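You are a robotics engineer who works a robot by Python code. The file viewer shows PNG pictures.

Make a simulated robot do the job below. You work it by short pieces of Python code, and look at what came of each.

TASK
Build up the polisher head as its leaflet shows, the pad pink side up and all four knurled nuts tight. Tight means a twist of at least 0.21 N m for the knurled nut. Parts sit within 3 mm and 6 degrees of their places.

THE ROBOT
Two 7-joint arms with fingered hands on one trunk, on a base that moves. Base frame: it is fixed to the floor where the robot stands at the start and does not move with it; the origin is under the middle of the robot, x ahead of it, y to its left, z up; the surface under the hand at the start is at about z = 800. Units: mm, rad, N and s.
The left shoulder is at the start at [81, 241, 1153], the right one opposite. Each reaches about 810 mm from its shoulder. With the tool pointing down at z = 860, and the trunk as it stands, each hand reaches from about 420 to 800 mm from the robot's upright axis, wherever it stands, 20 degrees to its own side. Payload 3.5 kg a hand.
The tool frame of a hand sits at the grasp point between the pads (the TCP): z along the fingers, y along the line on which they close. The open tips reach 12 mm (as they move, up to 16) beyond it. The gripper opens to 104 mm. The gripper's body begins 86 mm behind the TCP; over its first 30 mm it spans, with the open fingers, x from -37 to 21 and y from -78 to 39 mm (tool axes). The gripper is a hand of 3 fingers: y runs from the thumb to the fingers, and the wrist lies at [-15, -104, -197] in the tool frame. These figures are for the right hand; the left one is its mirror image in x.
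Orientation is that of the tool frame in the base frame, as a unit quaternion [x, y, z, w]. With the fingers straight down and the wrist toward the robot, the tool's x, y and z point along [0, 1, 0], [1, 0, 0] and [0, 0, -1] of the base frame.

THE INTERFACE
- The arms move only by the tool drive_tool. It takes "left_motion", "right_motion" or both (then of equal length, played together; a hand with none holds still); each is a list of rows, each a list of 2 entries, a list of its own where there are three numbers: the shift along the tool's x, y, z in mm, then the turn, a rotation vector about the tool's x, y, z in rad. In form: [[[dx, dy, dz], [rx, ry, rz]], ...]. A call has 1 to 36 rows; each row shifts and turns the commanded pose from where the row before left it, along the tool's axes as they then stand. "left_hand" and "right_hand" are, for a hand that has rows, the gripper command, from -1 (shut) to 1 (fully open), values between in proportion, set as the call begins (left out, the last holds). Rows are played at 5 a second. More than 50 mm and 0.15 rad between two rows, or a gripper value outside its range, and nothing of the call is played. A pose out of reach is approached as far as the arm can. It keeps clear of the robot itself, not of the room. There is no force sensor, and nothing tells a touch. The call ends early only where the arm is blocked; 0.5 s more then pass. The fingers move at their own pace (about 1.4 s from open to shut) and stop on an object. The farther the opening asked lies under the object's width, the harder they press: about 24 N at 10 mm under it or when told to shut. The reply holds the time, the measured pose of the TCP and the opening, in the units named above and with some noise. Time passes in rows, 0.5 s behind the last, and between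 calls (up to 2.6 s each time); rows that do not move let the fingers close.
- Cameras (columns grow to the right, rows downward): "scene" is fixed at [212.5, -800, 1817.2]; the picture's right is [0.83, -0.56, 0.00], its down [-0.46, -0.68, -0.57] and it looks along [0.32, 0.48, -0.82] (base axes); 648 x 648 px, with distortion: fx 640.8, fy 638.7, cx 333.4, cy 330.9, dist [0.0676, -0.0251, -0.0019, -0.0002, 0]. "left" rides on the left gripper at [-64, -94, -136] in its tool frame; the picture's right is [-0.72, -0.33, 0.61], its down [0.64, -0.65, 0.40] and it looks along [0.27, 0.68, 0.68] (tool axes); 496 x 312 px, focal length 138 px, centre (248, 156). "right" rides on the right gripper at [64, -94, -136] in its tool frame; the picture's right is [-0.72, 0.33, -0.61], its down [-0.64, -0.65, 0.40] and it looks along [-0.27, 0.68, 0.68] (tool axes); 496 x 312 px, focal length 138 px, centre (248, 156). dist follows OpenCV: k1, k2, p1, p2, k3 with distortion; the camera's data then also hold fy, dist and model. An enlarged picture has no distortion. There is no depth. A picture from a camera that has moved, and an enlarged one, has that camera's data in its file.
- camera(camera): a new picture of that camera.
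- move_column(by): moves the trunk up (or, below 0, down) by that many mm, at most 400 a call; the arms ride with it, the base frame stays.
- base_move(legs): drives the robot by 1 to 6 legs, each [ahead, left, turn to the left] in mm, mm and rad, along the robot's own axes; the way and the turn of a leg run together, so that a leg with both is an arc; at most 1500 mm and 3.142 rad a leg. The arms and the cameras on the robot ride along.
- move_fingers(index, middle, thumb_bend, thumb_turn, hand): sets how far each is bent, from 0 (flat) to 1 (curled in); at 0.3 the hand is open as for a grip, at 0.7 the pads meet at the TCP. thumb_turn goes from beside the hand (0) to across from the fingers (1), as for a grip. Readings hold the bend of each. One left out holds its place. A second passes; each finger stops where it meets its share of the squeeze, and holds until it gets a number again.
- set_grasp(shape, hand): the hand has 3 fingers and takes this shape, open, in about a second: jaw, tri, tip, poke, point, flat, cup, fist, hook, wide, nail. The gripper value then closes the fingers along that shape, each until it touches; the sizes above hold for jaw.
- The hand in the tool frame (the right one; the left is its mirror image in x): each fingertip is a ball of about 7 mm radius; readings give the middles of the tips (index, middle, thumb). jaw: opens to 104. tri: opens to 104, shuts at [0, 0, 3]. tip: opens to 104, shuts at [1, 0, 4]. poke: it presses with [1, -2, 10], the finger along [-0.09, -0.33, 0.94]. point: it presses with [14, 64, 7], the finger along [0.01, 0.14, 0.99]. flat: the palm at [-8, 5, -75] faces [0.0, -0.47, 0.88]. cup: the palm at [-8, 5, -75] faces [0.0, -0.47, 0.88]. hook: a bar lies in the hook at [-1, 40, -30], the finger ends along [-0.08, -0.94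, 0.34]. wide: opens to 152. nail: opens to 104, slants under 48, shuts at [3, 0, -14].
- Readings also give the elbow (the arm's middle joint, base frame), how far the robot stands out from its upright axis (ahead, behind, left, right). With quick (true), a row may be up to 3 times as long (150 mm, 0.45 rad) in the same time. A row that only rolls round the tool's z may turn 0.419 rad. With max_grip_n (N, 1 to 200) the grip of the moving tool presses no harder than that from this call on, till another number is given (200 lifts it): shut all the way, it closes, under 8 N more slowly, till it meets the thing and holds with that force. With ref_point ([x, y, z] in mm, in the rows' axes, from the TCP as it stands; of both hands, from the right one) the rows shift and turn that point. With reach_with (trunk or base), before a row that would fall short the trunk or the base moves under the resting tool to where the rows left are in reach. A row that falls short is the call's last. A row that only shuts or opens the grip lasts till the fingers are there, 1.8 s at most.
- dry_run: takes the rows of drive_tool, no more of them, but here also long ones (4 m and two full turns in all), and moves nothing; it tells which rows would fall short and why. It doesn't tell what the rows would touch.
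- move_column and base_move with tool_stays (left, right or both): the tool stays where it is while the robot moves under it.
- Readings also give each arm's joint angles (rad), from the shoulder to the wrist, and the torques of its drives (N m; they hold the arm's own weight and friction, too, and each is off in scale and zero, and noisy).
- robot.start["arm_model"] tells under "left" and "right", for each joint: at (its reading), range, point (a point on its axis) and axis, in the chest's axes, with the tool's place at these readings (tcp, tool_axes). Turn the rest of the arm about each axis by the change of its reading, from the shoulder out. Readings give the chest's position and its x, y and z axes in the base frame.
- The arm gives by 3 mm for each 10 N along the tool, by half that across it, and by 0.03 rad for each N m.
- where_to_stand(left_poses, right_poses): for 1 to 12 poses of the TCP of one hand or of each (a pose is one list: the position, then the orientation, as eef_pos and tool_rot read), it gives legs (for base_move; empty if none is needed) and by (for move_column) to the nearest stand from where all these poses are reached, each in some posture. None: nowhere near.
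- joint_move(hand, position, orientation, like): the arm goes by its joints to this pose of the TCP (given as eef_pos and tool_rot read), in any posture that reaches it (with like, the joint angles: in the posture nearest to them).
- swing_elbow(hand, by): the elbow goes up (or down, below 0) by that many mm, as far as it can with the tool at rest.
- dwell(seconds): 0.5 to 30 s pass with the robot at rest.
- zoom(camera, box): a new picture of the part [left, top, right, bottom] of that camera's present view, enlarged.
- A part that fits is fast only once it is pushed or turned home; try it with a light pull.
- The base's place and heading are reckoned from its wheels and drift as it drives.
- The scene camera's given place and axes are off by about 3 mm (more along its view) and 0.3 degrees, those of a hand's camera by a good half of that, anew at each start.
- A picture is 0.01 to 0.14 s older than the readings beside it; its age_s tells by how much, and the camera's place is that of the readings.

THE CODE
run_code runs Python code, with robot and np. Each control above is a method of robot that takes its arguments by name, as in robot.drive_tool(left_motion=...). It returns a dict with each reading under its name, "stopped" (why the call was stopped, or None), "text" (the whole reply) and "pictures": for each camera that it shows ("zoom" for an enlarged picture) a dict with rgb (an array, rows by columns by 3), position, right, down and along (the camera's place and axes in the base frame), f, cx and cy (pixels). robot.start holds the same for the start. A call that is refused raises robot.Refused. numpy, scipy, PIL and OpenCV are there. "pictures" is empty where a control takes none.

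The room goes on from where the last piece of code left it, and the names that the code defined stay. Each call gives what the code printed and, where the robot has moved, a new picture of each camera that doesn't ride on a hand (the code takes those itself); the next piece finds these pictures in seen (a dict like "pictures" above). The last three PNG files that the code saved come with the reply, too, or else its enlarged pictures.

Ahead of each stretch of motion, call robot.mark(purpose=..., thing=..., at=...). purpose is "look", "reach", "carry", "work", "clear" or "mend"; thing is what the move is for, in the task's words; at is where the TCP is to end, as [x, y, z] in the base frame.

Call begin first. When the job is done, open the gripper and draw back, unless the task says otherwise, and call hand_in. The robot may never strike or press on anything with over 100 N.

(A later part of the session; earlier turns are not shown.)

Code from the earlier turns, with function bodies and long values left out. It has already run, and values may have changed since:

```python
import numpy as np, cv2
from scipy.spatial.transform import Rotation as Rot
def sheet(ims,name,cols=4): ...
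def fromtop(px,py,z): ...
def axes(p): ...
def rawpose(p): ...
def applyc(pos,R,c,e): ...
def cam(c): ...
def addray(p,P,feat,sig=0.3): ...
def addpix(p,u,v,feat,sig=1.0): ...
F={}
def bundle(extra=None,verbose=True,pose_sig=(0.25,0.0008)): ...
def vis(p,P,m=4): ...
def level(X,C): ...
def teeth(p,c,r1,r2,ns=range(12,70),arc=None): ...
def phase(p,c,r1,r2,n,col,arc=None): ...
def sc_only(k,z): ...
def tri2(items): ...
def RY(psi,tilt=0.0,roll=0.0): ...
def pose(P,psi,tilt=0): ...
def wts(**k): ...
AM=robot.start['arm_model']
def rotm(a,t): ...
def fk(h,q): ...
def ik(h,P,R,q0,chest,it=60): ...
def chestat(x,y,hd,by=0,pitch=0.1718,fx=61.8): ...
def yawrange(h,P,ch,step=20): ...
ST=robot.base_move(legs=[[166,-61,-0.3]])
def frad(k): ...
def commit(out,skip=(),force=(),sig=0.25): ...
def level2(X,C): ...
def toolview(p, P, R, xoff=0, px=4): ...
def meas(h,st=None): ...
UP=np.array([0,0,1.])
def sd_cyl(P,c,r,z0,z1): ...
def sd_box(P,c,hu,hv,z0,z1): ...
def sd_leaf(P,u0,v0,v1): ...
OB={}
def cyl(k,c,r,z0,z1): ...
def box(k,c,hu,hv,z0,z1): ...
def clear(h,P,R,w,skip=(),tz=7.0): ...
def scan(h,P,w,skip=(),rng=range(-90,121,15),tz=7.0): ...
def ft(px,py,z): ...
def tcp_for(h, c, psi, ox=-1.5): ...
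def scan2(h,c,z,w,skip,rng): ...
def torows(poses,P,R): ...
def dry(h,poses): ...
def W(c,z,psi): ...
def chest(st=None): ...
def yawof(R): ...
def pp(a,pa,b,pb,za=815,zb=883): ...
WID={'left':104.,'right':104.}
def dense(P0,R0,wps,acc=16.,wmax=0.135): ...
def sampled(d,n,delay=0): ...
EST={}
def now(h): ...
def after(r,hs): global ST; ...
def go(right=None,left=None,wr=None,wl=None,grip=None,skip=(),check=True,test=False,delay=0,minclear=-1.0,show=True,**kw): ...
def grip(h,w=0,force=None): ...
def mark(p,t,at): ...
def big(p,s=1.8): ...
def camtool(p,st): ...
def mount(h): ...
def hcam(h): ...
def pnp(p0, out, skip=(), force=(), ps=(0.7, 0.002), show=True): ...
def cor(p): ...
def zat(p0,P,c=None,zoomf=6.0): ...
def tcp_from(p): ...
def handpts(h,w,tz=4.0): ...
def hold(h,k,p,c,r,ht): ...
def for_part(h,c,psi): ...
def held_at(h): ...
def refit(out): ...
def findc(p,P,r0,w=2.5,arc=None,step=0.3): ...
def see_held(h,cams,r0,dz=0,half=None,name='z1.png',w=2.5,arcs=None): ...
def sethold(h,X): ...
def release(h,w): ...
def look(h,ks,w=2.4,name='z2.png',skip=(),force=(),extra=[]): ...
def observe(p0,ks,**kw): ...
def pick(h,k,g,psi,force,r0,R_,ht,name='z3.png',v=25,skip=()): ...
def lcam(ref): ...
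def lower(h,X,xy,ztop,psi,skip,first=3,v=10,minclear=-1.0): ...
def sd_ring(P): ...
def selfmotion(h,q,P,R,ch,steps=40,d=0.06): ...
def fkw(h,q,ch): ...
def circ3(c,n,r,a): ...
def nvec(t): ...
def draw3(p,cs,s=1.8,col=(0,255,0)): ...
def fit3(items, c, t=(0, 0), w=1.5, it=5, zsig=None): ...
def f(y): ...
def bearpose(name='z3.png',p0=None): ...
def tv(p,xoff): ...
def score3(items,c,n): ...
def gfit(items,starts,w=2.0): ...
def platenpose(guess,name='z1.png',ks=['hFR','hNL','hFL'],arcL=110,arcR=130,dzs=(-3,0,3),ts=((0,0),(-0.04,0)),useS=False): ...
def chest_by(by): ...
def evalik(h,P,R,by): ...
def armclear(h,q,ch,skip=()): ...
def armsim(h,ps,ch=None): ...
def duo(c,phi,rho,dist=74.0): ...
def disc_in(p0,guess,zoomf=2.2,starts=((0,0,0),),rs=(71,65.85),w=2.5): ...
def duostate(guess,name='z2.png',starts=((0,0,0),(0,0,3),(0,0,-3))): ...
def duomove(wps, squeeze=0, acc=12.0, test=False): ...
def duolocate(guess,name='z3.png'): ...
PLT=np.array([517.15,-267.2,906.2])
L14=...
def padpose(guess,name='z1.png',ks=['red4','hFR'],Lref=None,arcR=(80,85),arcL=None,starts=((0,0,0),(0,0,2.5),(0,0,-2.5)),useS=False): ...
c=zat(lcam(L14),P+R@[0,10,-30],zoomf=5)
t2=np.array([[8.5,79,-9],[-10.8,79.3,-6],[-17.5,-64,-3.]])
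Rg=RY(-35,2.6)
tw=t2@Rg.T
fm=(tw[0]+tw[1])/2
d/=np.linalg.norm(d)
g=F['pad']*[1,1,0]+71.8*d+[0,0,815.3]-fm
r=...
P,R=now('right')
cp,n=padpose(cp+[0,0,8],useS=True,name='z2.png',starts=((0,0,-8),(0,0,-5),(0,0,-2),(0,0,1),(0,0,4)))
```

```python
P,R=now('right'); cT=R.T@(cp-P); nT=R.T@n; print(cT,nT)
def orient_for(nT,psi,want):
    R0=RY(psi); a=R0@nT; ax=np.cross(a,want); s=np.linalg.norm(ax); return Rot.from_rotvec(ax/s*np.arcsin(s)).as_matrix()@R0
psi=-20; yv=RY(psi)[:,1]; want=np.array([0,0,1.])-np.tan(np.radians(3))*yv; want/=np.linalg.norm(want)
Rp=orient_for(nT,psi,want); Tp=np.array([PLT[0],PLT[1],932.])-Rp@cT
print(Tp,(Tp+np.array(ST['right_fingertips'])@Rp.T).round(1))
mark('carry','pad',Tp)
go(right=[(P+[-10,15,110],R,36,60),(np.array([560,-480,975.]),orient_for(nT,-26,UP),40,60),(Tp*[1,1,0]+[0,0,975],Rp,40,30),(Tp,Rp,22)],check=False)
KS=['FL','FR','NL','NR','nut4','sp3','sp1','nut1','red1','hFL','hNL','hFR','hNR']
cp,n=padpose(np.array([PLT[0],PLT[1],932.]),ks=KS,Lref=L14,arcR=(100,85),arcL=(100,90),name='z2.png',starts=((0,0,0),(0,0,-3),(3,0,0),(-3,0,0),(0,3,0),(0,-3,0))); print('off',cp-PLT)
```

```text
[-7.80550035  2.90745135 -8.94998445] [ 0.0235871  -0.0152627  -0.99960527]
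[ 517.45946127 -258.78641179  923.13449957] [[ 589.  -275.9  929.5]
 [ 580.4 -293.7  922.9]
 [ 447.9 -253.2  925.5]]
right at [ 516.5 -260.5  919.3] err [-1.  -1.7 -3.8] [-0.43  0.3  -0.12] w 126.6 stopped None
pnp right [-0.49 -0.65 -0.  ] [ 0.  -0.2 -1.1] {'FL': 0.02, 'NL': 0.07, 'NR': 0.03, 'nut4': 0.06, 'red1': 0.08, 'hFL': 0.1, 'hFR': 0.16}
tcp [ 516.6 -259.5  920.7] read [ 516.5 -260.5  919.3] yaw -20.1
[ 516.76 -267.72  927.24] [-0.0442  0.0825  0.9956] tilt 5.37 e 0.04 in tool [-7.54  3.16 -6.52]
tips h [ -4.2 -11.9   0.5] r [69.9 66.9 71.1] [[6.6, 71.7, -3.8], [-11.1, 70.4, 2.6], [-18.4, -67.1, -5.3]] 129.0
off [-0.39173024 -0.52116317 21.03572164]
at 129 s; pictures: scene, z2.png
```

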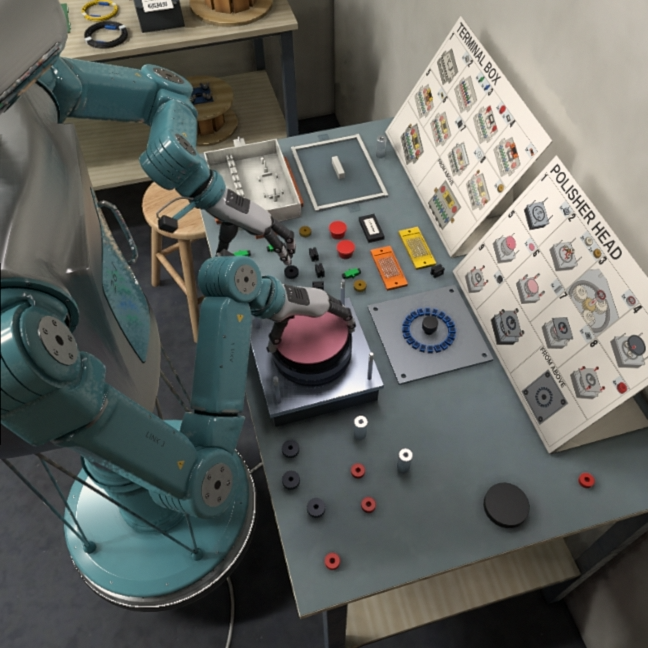

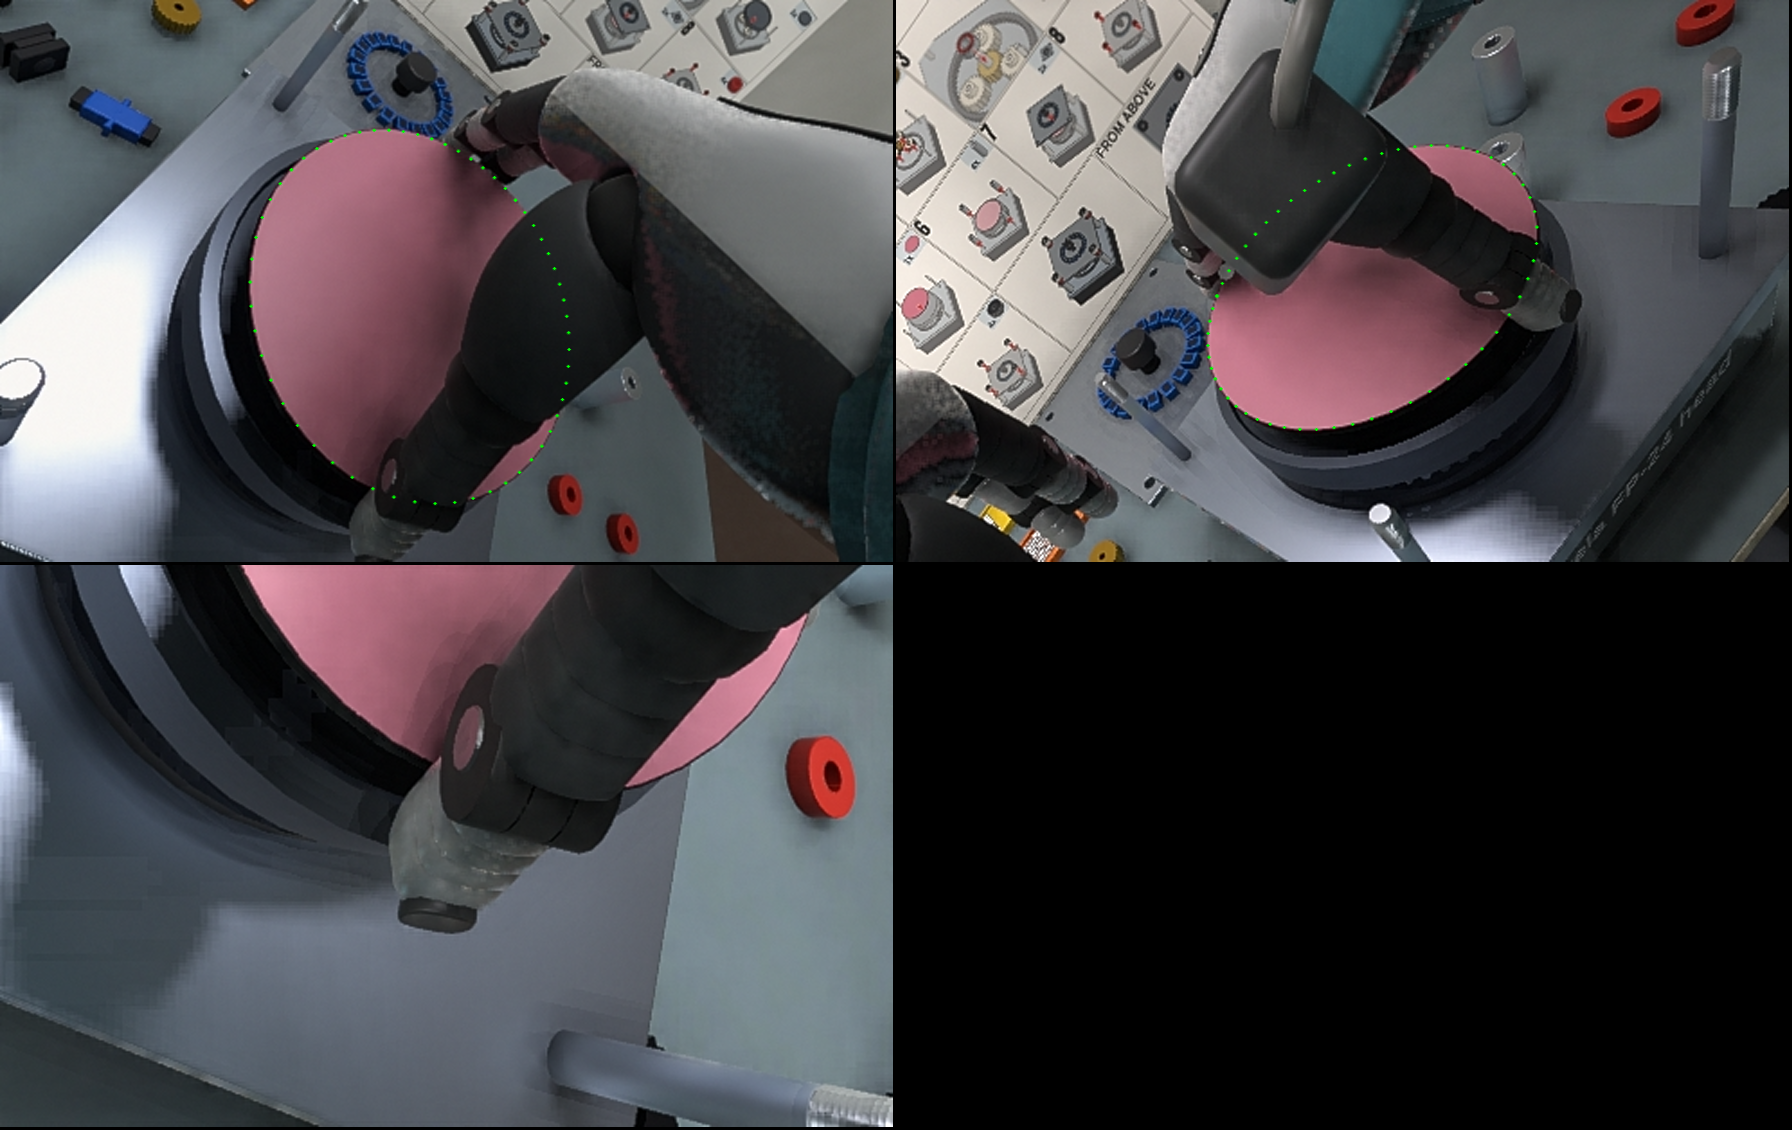

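```python
import inspect
print(ST['right_bend'], ST['right_fingertips'], meas('right'))
cp,n=padpose(np.array([516.76,-267.72,927.2]),ks=KS,Lref=L14,arcR=(80,85),useS=True)
```

```text
[0.21, 0.24, 0.14, 1.0] [[6.6, 71.7, -3.8], [-11.1, 70.4, 2.6], [-18.4, -67.1, -5.3]] (array([ 516.5, -260.5,  919.3]), array([[ 0.34246573,  0.93877408,  0.03768888],
       [ 0.93941444, -0.3427779 ,  0.00195708],
       [ 0.01475617,  0.03473524, -0.99928761]]))
pnp right [-0.49 -0.66 -0.  ] [ 0.  -0.2 -1.1] {'FL': 0.02, 'NL': 0.07, 'NR': 0.03, 'nut4': 0.05, 'red1': 0.07, 'hFL': 0.1, 'hFR': 0.15}
tcp [ 516.6 -259.6  920.7] read [ 516.5 -260.5  919.3] yaw -20.1
[ 516.63 -267.62  927.49] [-0.0432  0.0824  0.9957] tilt 5.34 e 0.04 in tool [-7.46  3.01 -6.8 ]
tips h [ -4.4 -12.1   0.2] r [70.  67.1 71. ] [[6.6, 71.7, -3.8], [-11.1, 70.4, 2.6], [-18.4, -67.1, -5.3]] 129.0
at 129 s; pictures: z1.png
```

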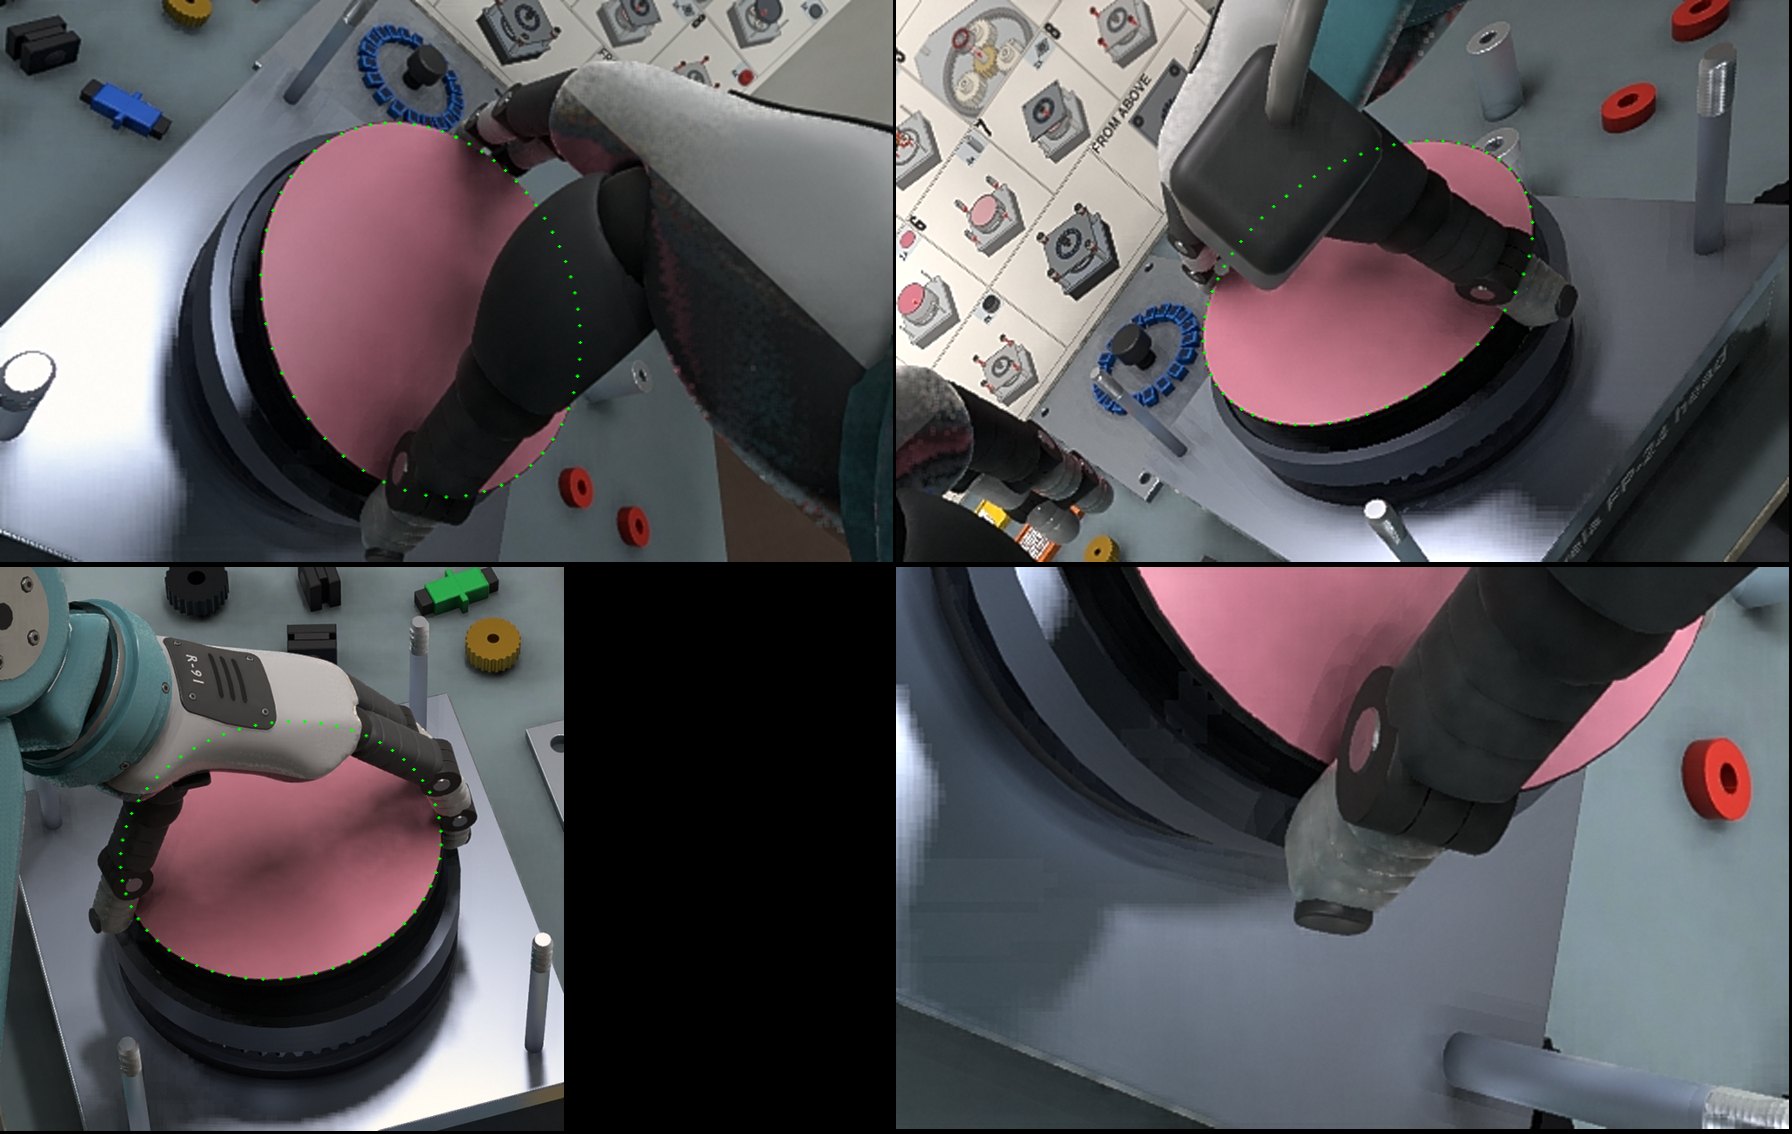

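```python
P,R=now('right')
tgt=P+np.array([0.6,0.3,-6.0])
mark('carry','pad',tgt)
d=R.T@(tgt-P)
r=robot.drive_tool(right_motion=[[list(d*0.6),[0,0,0]],[list(d*0.4),[0,0,0]]]); after(r,0)
print(meas('right')[0],ST['right_fingertips'])
mark('clear','pad',tgt)
r=robot.drive_tool(right_motion=[[[0,0,0],[0,0,0]]],right_hand=1.0); after(r,0)
print(meas('right')[0],ST['right_fingertips'],ST['right_gripper_width'],ST['right_bend'])
cp,n=padpose(np.array([517.15,-267.2,906.2]),ks=KS,Lref=L14,arcR=(80,85),useS=True)
```

```text
[ 517.8 -259.7  914. ] [[6.6, 71.7, -3.8], [-11.1, 70.4, 2.6], [-18.4, -67.1, -5.3]]
[ 517.9 -259.6  914.2] [[7.8, 73.6, -5.5], [-11.1, 72.0, 1.8], [-18.9, -69.7, -6.1]] 118.7 [0.2, 0.22, 0.05, 1.0]
pnp right [ 0.33 -0.25  0.92] [-0.8 -0.9  1. ] {'FL': 0.04, 'NL': 0.03, 'NR': 0.1, 'nut4': 0.07, 'red1': 0.06, 'hFL': 0.14, 'hFR': 1.65}
tcp [ 517.6 -258.9  914.7] read [ 517.9 -259.6  914.2] yaw -20.0
[ 517.04 -267.42  909.1 ] [0.     0.0017 1.    ] tilt 0.09 e 0.03 in tool [-8.29  2.17  5.58]
tips h [13.7  6.   9.1] r [72.8 69.7 73. ] [[7.8, 73.6, -5.5], [-11.1, 72.0, 1.8], [-18.9, -69.7, -6.1]] 130.4
at 131 s; pictures: scene, z1.png
```

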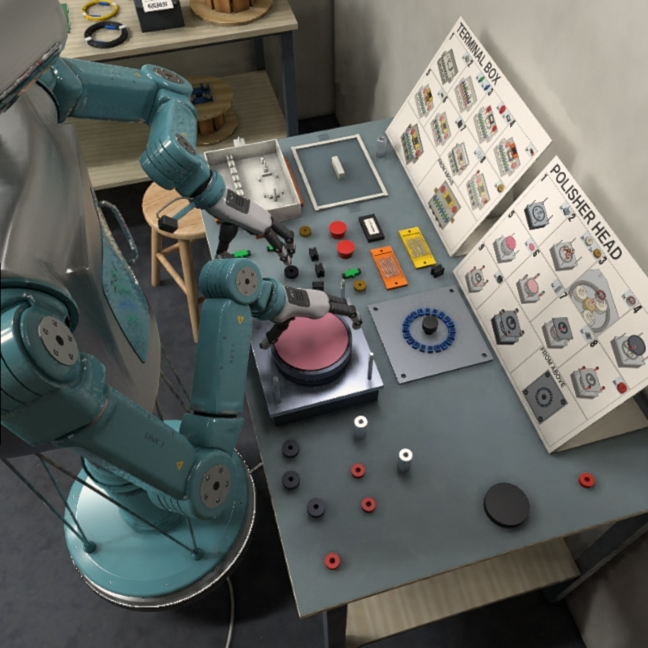

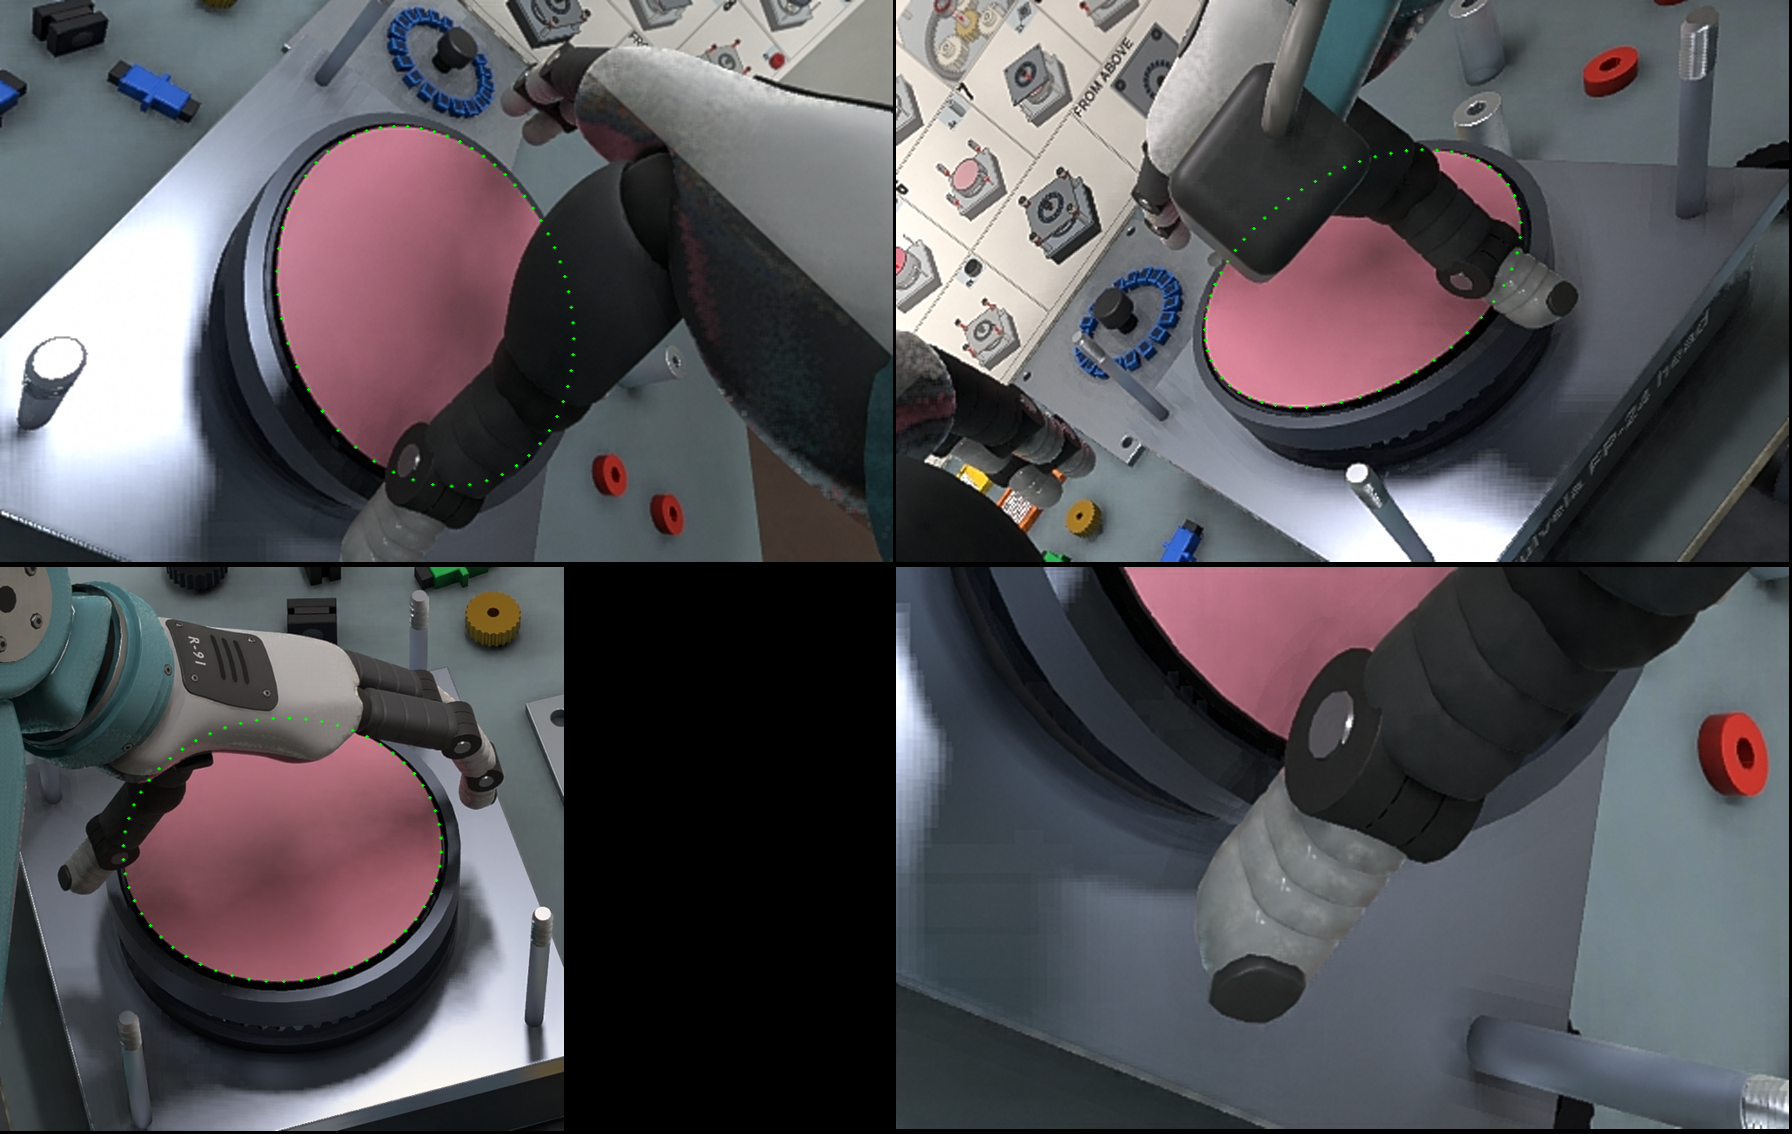

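```python
for k in ['pinA','pinB','pinC','shaft','sunp','plB','plBh','plA','plAh','plC','plCh','bearp']: OB.pop(k,None)
cyl('platen',[517.15,-267.2,0],71,880,909.2); cyl('pad',[640.8,-657,0],33,799,816)
PADC=np.array([517.04,-267.42,909.1])
qr=np.array(ST['right_joint angles']); ql=np.array(ST['left_joint angles']); print(qr,ql,ST["right joints allow a turn about the tool's z of"],ST['trunk travel left (down, up)'])
def ev(h,c,z,psi,by,seed=None):
    seeds=[qr,np.array([0,1.15,0.4,1.9,1.6,-1.3,-0.5])] if h=='right' else [ql,np.array([0,1.15,0.4,1.9,1.6,-1.3,-0.5])*SGN]
    P=tcp_for(h,[c[0],c[1],z],psi,-2.2)
    r=min((ik(h,P,RY(psi),s,chest_by(by)) for s in seeds),key=lambda r:(r[1]>1.5,r[1] if r[1]>1.5 else -r[2]))
    return ('%.2f'%r[2] if r[1]<1.5 else 'X%.0f'%r[1])
print(np.array(AM['right']['range']).round(2).tolist(), np.array(AM['left']['range']).round(2).tolist())
```

```text
[ 0.442  0.262 -0.927  2.161 -0.12  -1.772  0.972] [ 0.916  0.642 -1.271  2.512  0.419 -1.721  1.211] [0.524, -4.538] [-355.0, 399.0]
[[-1.15, 2.97], [-0.4, 2.57], [-2.57, 2.57], [0.03, 2.51], [-2.86, 2.86], [-2.01, 2.01], [-3.0, 3.0]] [[-1.15, 2.97], [-0.4, 2.57], [-2.57, 2.57], [0.03, 2.51], [-2.86, 2.86], [-2.01, 2.01], [-3.0, 3.0]]
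at 131 s; pictures: none, as the robot has not moved
```

```python
SGN=np.ones(7)
rng=range(-100,141,20)
print('psi',list(rng))
for by in (105,):
    for h,k,z in [('right','sp1',839),('right','sp2',839),('right','FR',990),('right','FR',904),('right','NR',990),('right','NR',904),('left','sp3',839),('left','NL',990),('left','NL',904),('left','FL',990),('left','FL',904),('right','FL',990),('right','NL',990),('right','NL',904)]:
        print(by,h,k,z,' '.join('%d:%s'%(p,ev(h,F[k],z,p,by)) for p in rng))
print()
for h,k,z,sk in [('right','sp1',839,['sp1']),('right','sp2',839,['sp2']),('right','FR',904,['FR']),('right','NR',904,['NR']),('left','sp3',839,['sp3']),('left','NL',904,['NL']),('left','FL',904,['FL']),('left','sp4',839,['sp4'])]:
    print(h,k,scan2(h,F[k],z,42,sk,rng))
```

```text
psi [-100, -80, -60, -40, -20, 0, 20, 40, 60, 80, 100, 120, 140]
105 right sp1 839 -100:0.10 -80:0.15 -60:0.31 -40:0.50 -20:0.52 0:0.55 20:0.63 40:0.76 60:0.92 80:0.82 100:0.60 120:0.41 140:0.27
105 right sp2 839 -100:0.15 -80:0.28 -60:0.45 -40:0.67 -20:0.73 0:0.79 20:0.92 40:1.09 60:0.88 80:0.63 100:0.42 120:0.17 140:X17
105 right FR 990 -100:0.06 -80:0.06 -60:0.06 -40:0.04 -20:0.27 0:0.43 20:0.50 40:0.63 60:0.67 80:0.54 100:0.38 120:0.21 140:0.13
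105 right FR 904 -100:0.03 -80:0.08 -60:0.07 -40:0.25 -20:0.46 0:0.55 20:0.62 40:0.75 60:0.88 80:0.70 100:0.51 120:0.33 140:0.18
105 right NR 990 -100:X108 -80:X35 -60:0.06 -40:X44 -20:X93 0:X116 20:X84 40:X17 60:0.12 80:0.26 100:0.39 120:0.40 140:0.26
105 right NR 904 -100:X25 -80:0.10 -60:0.19 -40:0.10 -20:0.03 0:X3 20:0.06 40:0.14 60:0.26 80:0.39 100:0.52 120:0.54 140:0.37
105 left sp3 839 -100:0.49 -80:0.39 -60:0.31 -40:0.29 -20:0.32 0:0.38 20:0.22 40:0.12 60:0.02 80:X80 100:X168 120:X253 140:0.22
105 left NL 990 -100:0.26 -80:0.15 -60:0.08 -40:0.09 -20:0.14 0:0.16 20:0.17 40:X19 60:X27 80:X55 100:X83 120:X129 140:0.19
105 left NL 904 -100:0.39 -80:0.28 -60:0.23 -40:0.23 -20:0.17 0:0.09 20:0.10 40:0.02 60:X87 80:X168 100:X114 120:X177 140:0.21
105 left FL 990 -100:0.86 -80:0.77 -60:0.66 -40:0.57 -20:0.33 0:0.11 20:0.12 40:0.13 60:0.10 80:0.07 100:0.03 120:X51 140:X39
105 left FL 904 -100:0.83 -80:0.87 -60:0.77 -40:0.73 -20:0.49 0:0.26 20:0.07 40:0.06 60:0.06 80:0.05 100:X41 120:X42 140:X60
105 right FL 990 -100:0.06 -80:0.06 -60:0.06 -40:0.05 -20:0.17 0:0.37 20:0.56 40:0.68 60:0.69 80:0.64 100:0.50 120:0.32 140:0.14
105 right NL 990 -100:X46 -80:X32 -60:0.10 -40:0.09 -20:0.08 0:0.05 20:0.15 40:0.18 60:0.28 80:0.41 100:0.57 120:0.51 140:0.38
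105 right NL 904 -100:X176 -80:X80 -60:0.02 -40:0.15 -20:0.12 0:0.28 20:0.28 40:0.32 60:0.40 80:0.53 100:0.68 120:0.64 140:0.48

right sp1 -100:9 -80:12 -60:18 -40:26 -20:19 0:18 20:7 40:1 60:-1 80:-1 100:-1 120:5 140:15
right sp2 -100:42 -80:26 -60:19 -40:40 -20:38 0:41 20:48 40:53 60:46 80:37 100:36 120:36 140:37
right FR -100:14 -80:7 -60:5 -40:7 -20:13 0:22 20:29 40:25 60:14 80:6 100:2 120:2 140:1
right NR -100:17 -80:27 -60:29 -40:19 -20:9 0:2 20:1 40:0 60:2 80:9 100:20 120:29 140:27
left sp3 -100:-7 -80:-7 -60:-1 -40:8 -20:22 0:19 20:13 40:6 60:-2 80:-3 100:5 120:13 140:20
left NL -100:3 -80:0 -60:1 -40:1 -20:6 0:16 20:27 40:29 60:19 80:11 100:5 120:4 140:8
left FL -100:11 -80:22 -60:29 -40:25 -20:15 0:8 20:5 40:6 60:12 80:20 100:29 120:28 140:17
left sp4 -100:29 -80:24 -60:21 -40:21 -20:20 0:21 20:21 40:24 60:29 80:24 100:13 120:2 140:3
at 131 s; pictures: none, as the robot has not moved
```

```python
r2=range(-170,-79,10)
print('NL',scan2('left',F['NL'],904,42,['NL'],r2)); print(' '.join('%d:%s/%s'%(p,ev('left',F['NL'],990,p,105),ev('left',F['NL'],904,p,105)) for p in r2))
WID['right']=104
P,R=now('right')
gR=tcp_for('right',[*F['sp1'][:2],890],-12,-2.2); gL=tcp_for('left',[*F['sp3'][:2],890],-25,-2.2)
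pathR=[(P+[0,0,55],RY(-20),40,25),(np.array([gR[0],gR[1],969]),RY(-12),46,40),(gR,RY(-12),35)]
pathL=[(gL,RY(-25),15)]
go(right=pathR,left=pathL,wl=44,test=True)
```

```text
NL -170:29 -160:29 -150:27 -140:22 -130:17 -120:11 -110:7 -100:3 -90:1 -80:0
-170:0.54/0.66 -160:0.63/0.76 -150:0.63/0.75 -140:0.55/0.67 -130:0.48/0.60 -120:0.40/0.52 -110:0.33/0.45 -100:0.26/0.39 -90:0.20/0.33 -80:0.15/0.28
right rows 9 clear 1.8 platen @0
left rows 9 clear 30.0 base @8
every row is in reach
left fingertips at the last pose, as now bent (base frame): [[537.0, -146.0, 886.0], [545.0, -131.0, 885.0], [433.0, -91.0, 887.0]]
right fingertips at the last pose, as now bent (base frame): [[599.0, -428.0, 905.0], [597.0, -445.0, 902.0], [436.0, -408.0, 903.0]]
at 131 s; pictures: scene
```

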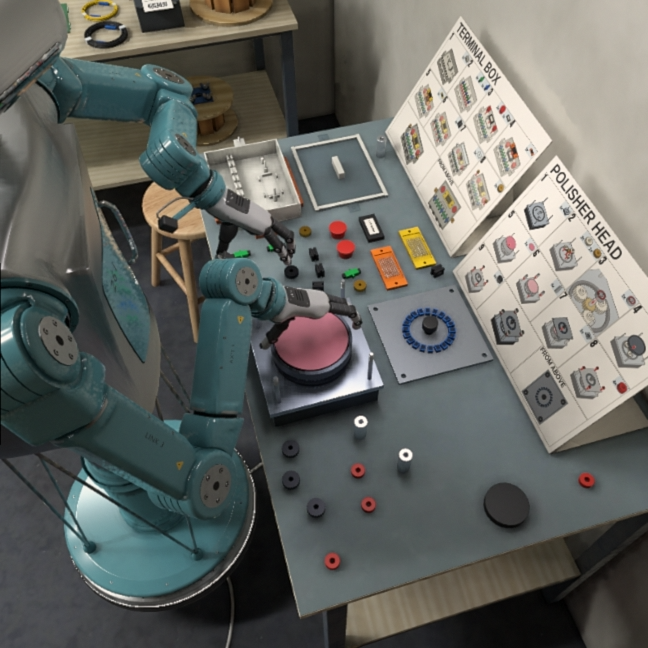

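```python
mark('reach','tall spacers',gR)
go(right=pathR,left=pathL,wl=44)
print(ST['right_fingertips'],ST['right_gripper_width'],ST['right_joint angles'],ST['left_joint angles'])
ALL=['FL','FR','NL','NR','nut4','sp3','sp1','sp2','nut1','nut2','nut3','red1','red2','hFL','hNL','hFR','hNR']
R1,o=look('right',ALL,name='z1.png'); L1,o=look('left',ALL,name='z2.png')
sheet([big(zat(R1,F['sp1']-[0,0,24],zoomf=4)),big(zat(L1,F['sp3']-[0,0,24],zoomf=4)),big(R1),big(L1)],'z3.png',2)
```

```text
right rows 9 clear 1.8 platen @0
left rows 9 clear 30.0 base @8
right at [ 516.2 -415.9  890. ] err [-0.4  1.9  0. ] [ 0.32 -0.03 -0.18] w 151.7 stopped None
left at [ 484.7 -115.3  888.1] err [-2.7 -0.6 -1.9] [-0.04 -0.16 -0.16] w 43.5 stopped None
[[5.8, 82.1, -15.2], [-11.1, 83.9, -12.9], [0.0, -84.6, -15.6]] 151.7 [0.29, 0.607, -0.499, 2.117, 0.298, -1.388, 0.614] [0.735, 0.553, -1.449, 2.335, 0.075, -1.703, 1.375]
pnp right [ 0.25  0.12 -0.03] [0.6 0.  1.4] {'FR': 0.11, 'sp1': 0.1, 'nut1': 0.07, 'red2': 0.07, 'hFL': 0.06, 'hFR': 0.02, 'hNR': 0.14}
tcp [ 516.4 -415.7  890.1] read [ 516.2 -415.9  890. ] yaw -12.1
pnp left [ 0.03  0.16 -0.2 ] [-0.4 -1.1 -0.1] {'NL': 0.05, 'sp1': 0.21, 'red1': 0.1, 'hFL': 0.06, 'hFR': 0.14}
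tcp [ 486.8 -115.4  889.2] read [ 484.7 -115.3  888.1] yaw -25.1
at 133 s; pictures: scene, z1.png, z2.png, z3.png
```

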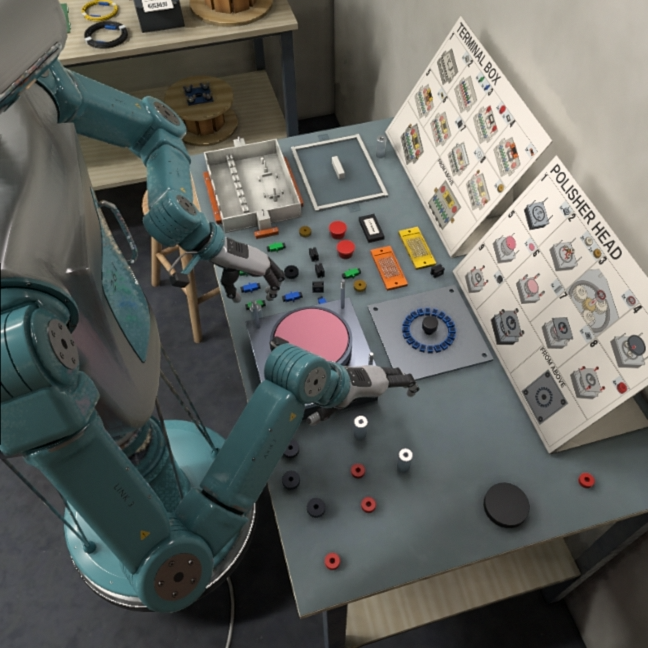

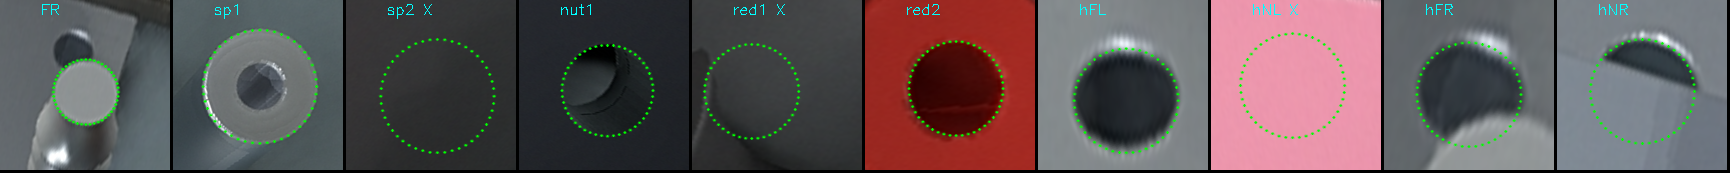

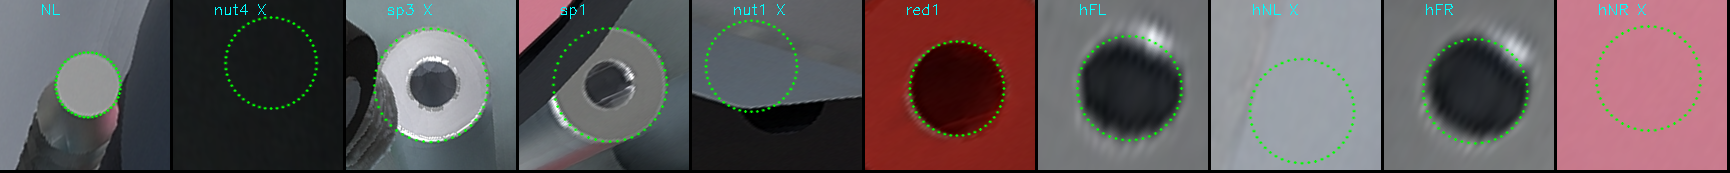

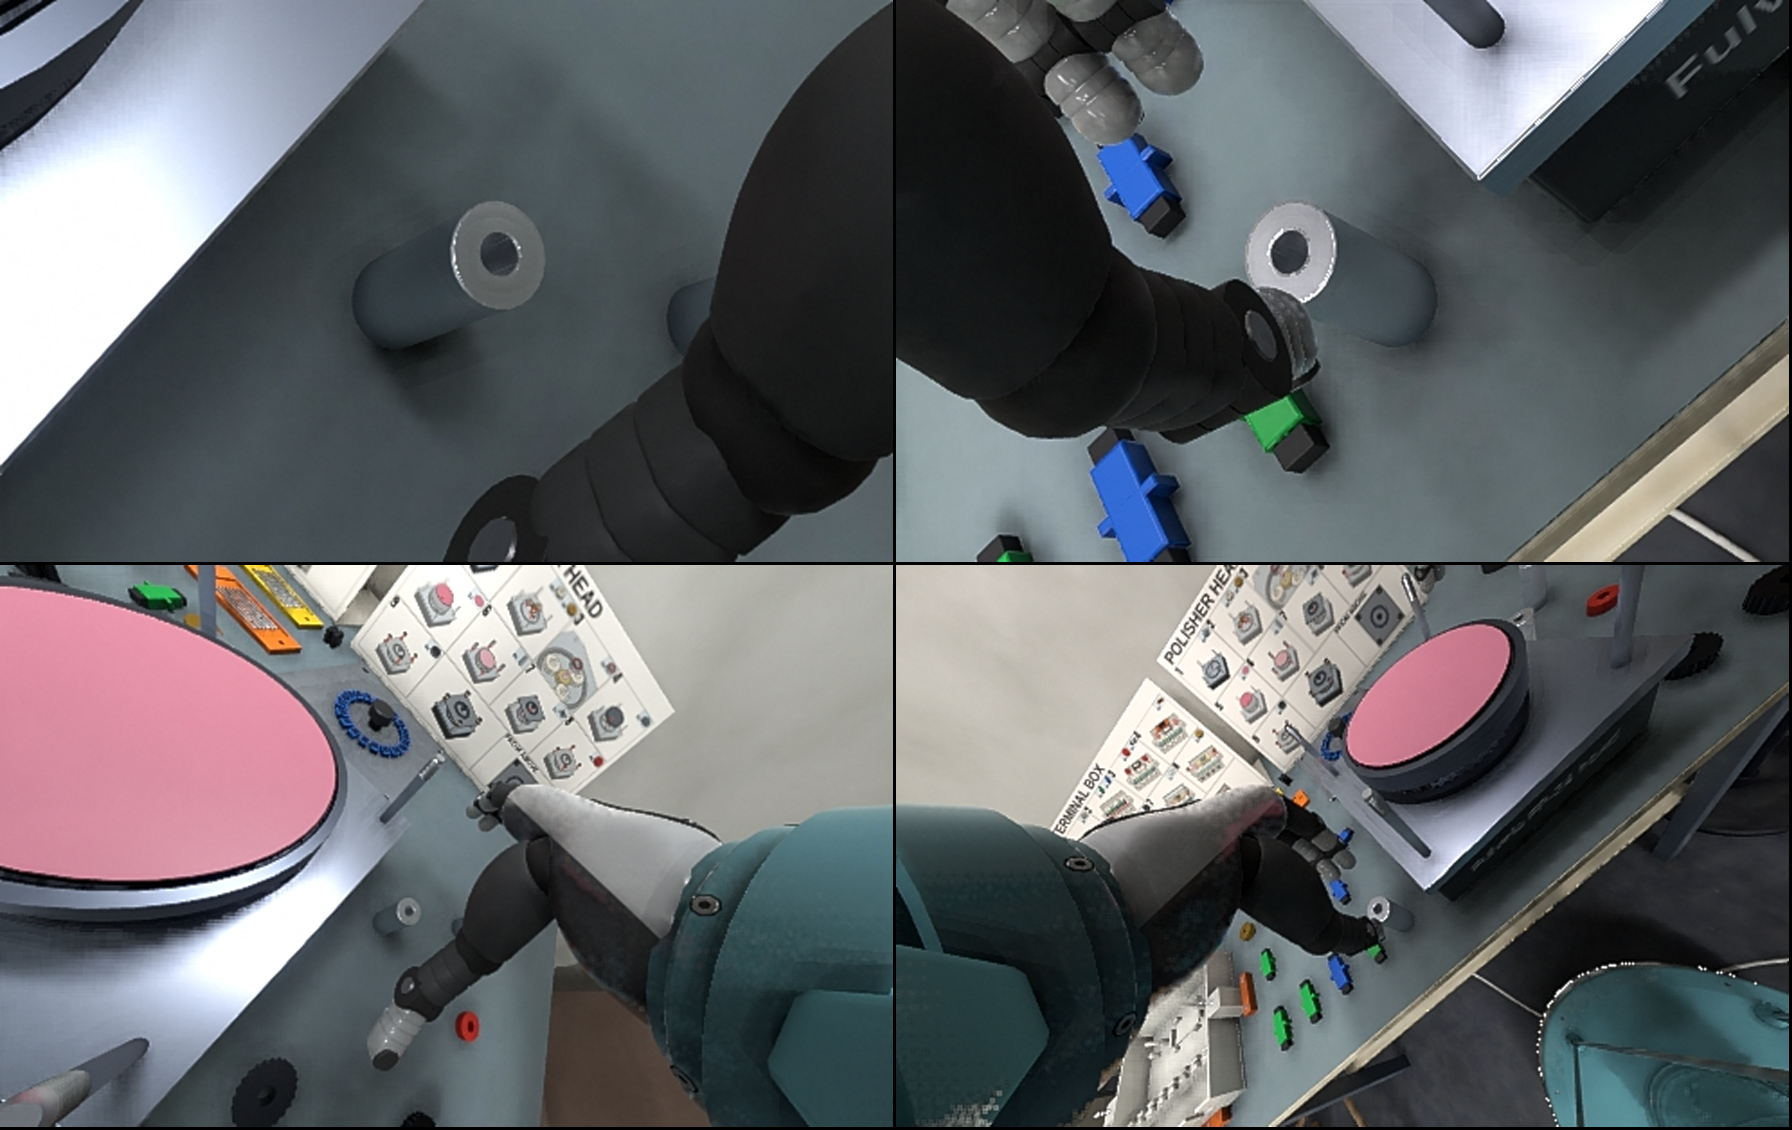

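```python
gR=tcp_for('right',[*F['sp1'][:2],839],-12,-2.2); gL=tcp_for('left',[*F['sp3'][:2],839],-25,-2.2)
mark('reach','tall spacers',gR)
go(right=[(gR,RY(-12),12)],left=[(gL,RY(-25),12)],wr=44*104/152,skip=['sp1','sp3'])
print(ST['right_fingertips'],ST['left_fingertips'])
R1,o=look('right',ALL,name='z1.png'); L1,o=look('left',ALL,name='z2.png')
for h,k in (('right','sp1'),('left','sp3')):
    P,R=now(h); print(h,(R.T@(F[k]-P)).round(2))
sheet([big(zat(R1,F['sp1']-[0,0,24],zoomf=4)),big(zat(L1,F['sp3']-[0,0,24],zoomf=4))],'z3.png',2)
```

```text
right rows 5 clear 14.6 NR @4
left rows 5 clear 17.3 base @4
right at [ 517.8 -420.5  839. ] err [ 1.2 -2.7  0. ] [ 0.16 -0.02  0.39] w 75.2 stopped None
left at [ 487.3 -115.6  839.7] err [-0.1 -0.9  0.7] [ 0.23  0.28 -0.16] w 43.5 stopped None
[[5.1, 38.1, 4.1], [-10.6, 35.9, 4.2], [0.2, -51.2, 2.7]] [[-5.7, 28.7, 4.0], [11.5, 29.1, 4.3], [-0.6, -31.1, 2.5]]
pnp right [-0.4   0.01 -0.49] [-0.9  0.1 -0.4] {'sp1': 0.37, 'red1': 0.02, 'red2': 0.07, 'hFL': 0.02}
tcp [ 518.9 -420.1  839.2] read [ 517.8 -420.5  839. ] yaw -11.7
pnp left [0. 0. 0.] [0. 0. 0.] {}
tcp [ 487.8 -115.3  840.5] read [ 487.3 -115.6  839.7] yaw -25.0
right [-0.45 -2.65 -7.79]
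left [ 2.58 -0.7  -6.49]
at 135 s; pictures: scene, z1.png, z2.png, z3.png
```

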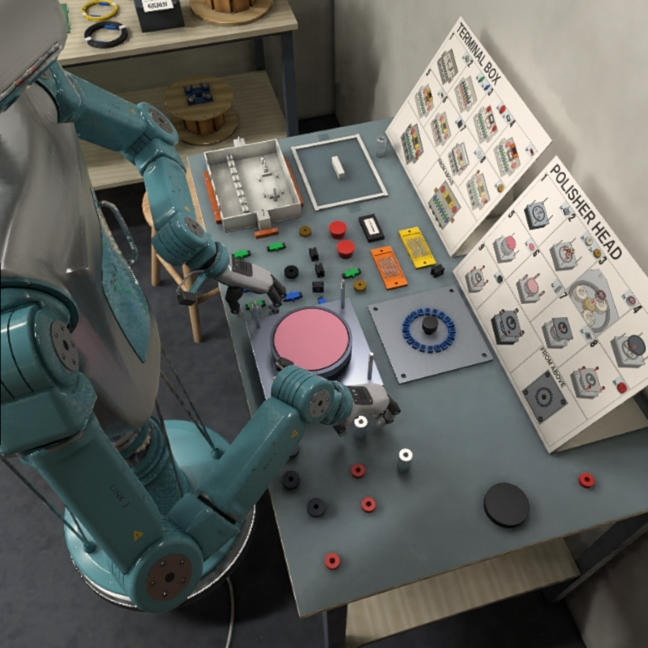

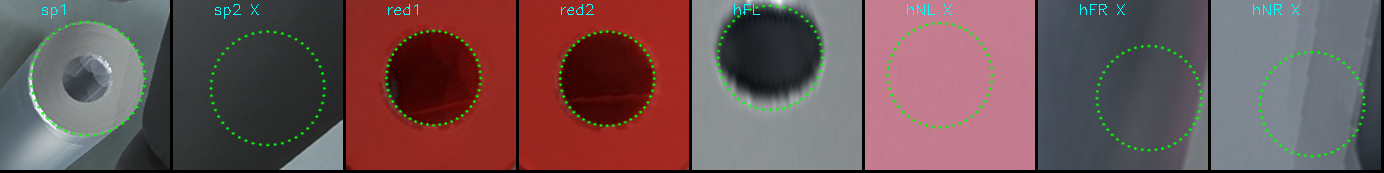

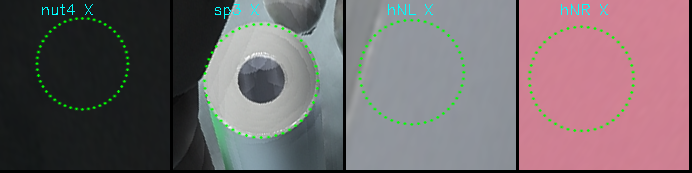

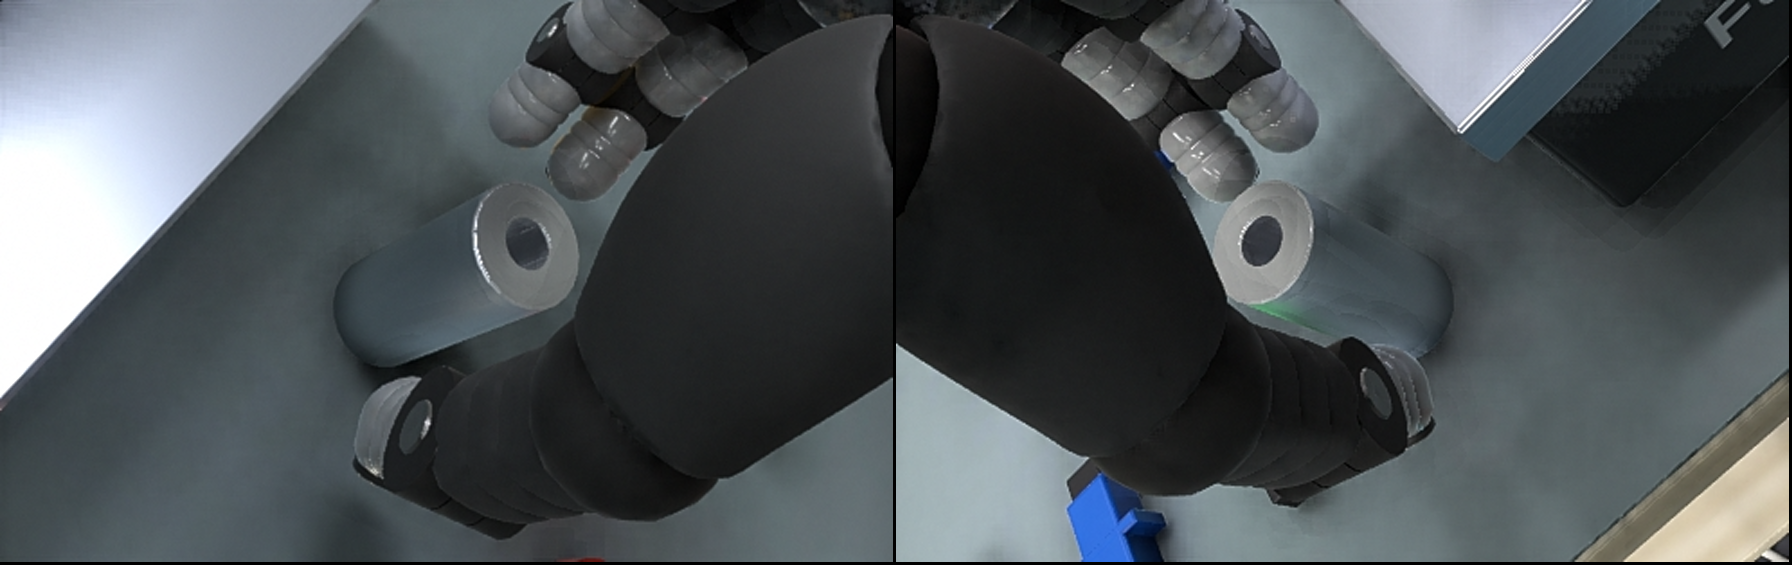

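```python
Z=[[0,0,0],[0,0,0]]
mark('reach','tall spacers',gR)
r=robot.drive_tool(right_motion=[[[1.6,-2.0,0],[0,0,0]]]); after(r,0)
r=robot.drive_tool(right_motion=[Z],left_motion=[Z],right_hand=-1,left_hand=-1,max_grip_n=14); after(r,0); EST.clear()
print(ST['right_fingertips'],ST['left_fingertips'],ST['right_gripper_width'],ST['left_gripper_width'],ST['clock'])
def cylfit(pics,c,t=(0,0),r=11,ht=48,rb=4.4,w=1.5,top=True,bore=True,arcw=70,zf=4.0,starts=((0,0,0),)):
    items=[]; ps=[]
    for p0 in pics:
        p=zat(p0,c-[0,0,ht/2],zoomf=zf if p0['cam']!='scene' else 6); ps.append(p)
        a=np.degrees(np.arctan2(*(p['position']-c)[1::-1]))
        items+=[(p,r,0,None),(p,r,-ht,(a,arcw))]+([(p,rb,0,None)] if bore else [])
    c,n,e=gfit(items,[(c+np.array(s),t) for s in starts],w=w)
    return c,n,e,ps
ims=[]
for h,k in (('right','sp1'),('left','sp3')):
    p0,o=look(h,['red1','red2','hFL','nut1'] if h=='right' else ['nut1'],name=None)
    c,n,e,ps=cylfit([p0],F[k]); P,R=now(h)
    print(h,c.round(2),n.round(3),'e %.2f'%e,'tool',(R.T@(c-P)).round(2))
    ims.append(draw3(ps[0],[(c,n,11),(c,n,4.4),(c-48*n,n,11)]))
sheet(ims,'z3.png',2)
```

```text
[[5.9, 13.1, 4.1], [-11.0, 13.7, 4.1], [0.2, -16.2, 2.9]] [[-5.7, 10.4, 4.7], [11.9, 14.2, 3.3], [0.0, -14.7, 2.8]] 13.2 9.8 137.9
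pnp right [0.11 0.53 0.47] [ 1.6 -0.3 -0.2] {'red1': 0.1, 'red2': 0.09, 'hFL': 0.04}
tcp [ 516.6 -419.3  839.2] read [ 517.2 -419.5  841. ] yaw -11.6
right [ 517.11 -421.13  846.25] [ 0.011 -0.     1.   ] e 0.06 tool [-1.7   0.83 -7.07]
pnp left [0. 0. 0.] [0. 0. 0.] {}
tcp [ 487.5 -115.5  840.6] read [ 487.1 -115.5  840.1] yaw -25.1
left [ 489.27 -112.92  847.67] [0.005 0.005 1.   ] e 0.05 tool [ 3.06  0.49 -7.06]
at 138 s; pictures: scene, z3.png
```

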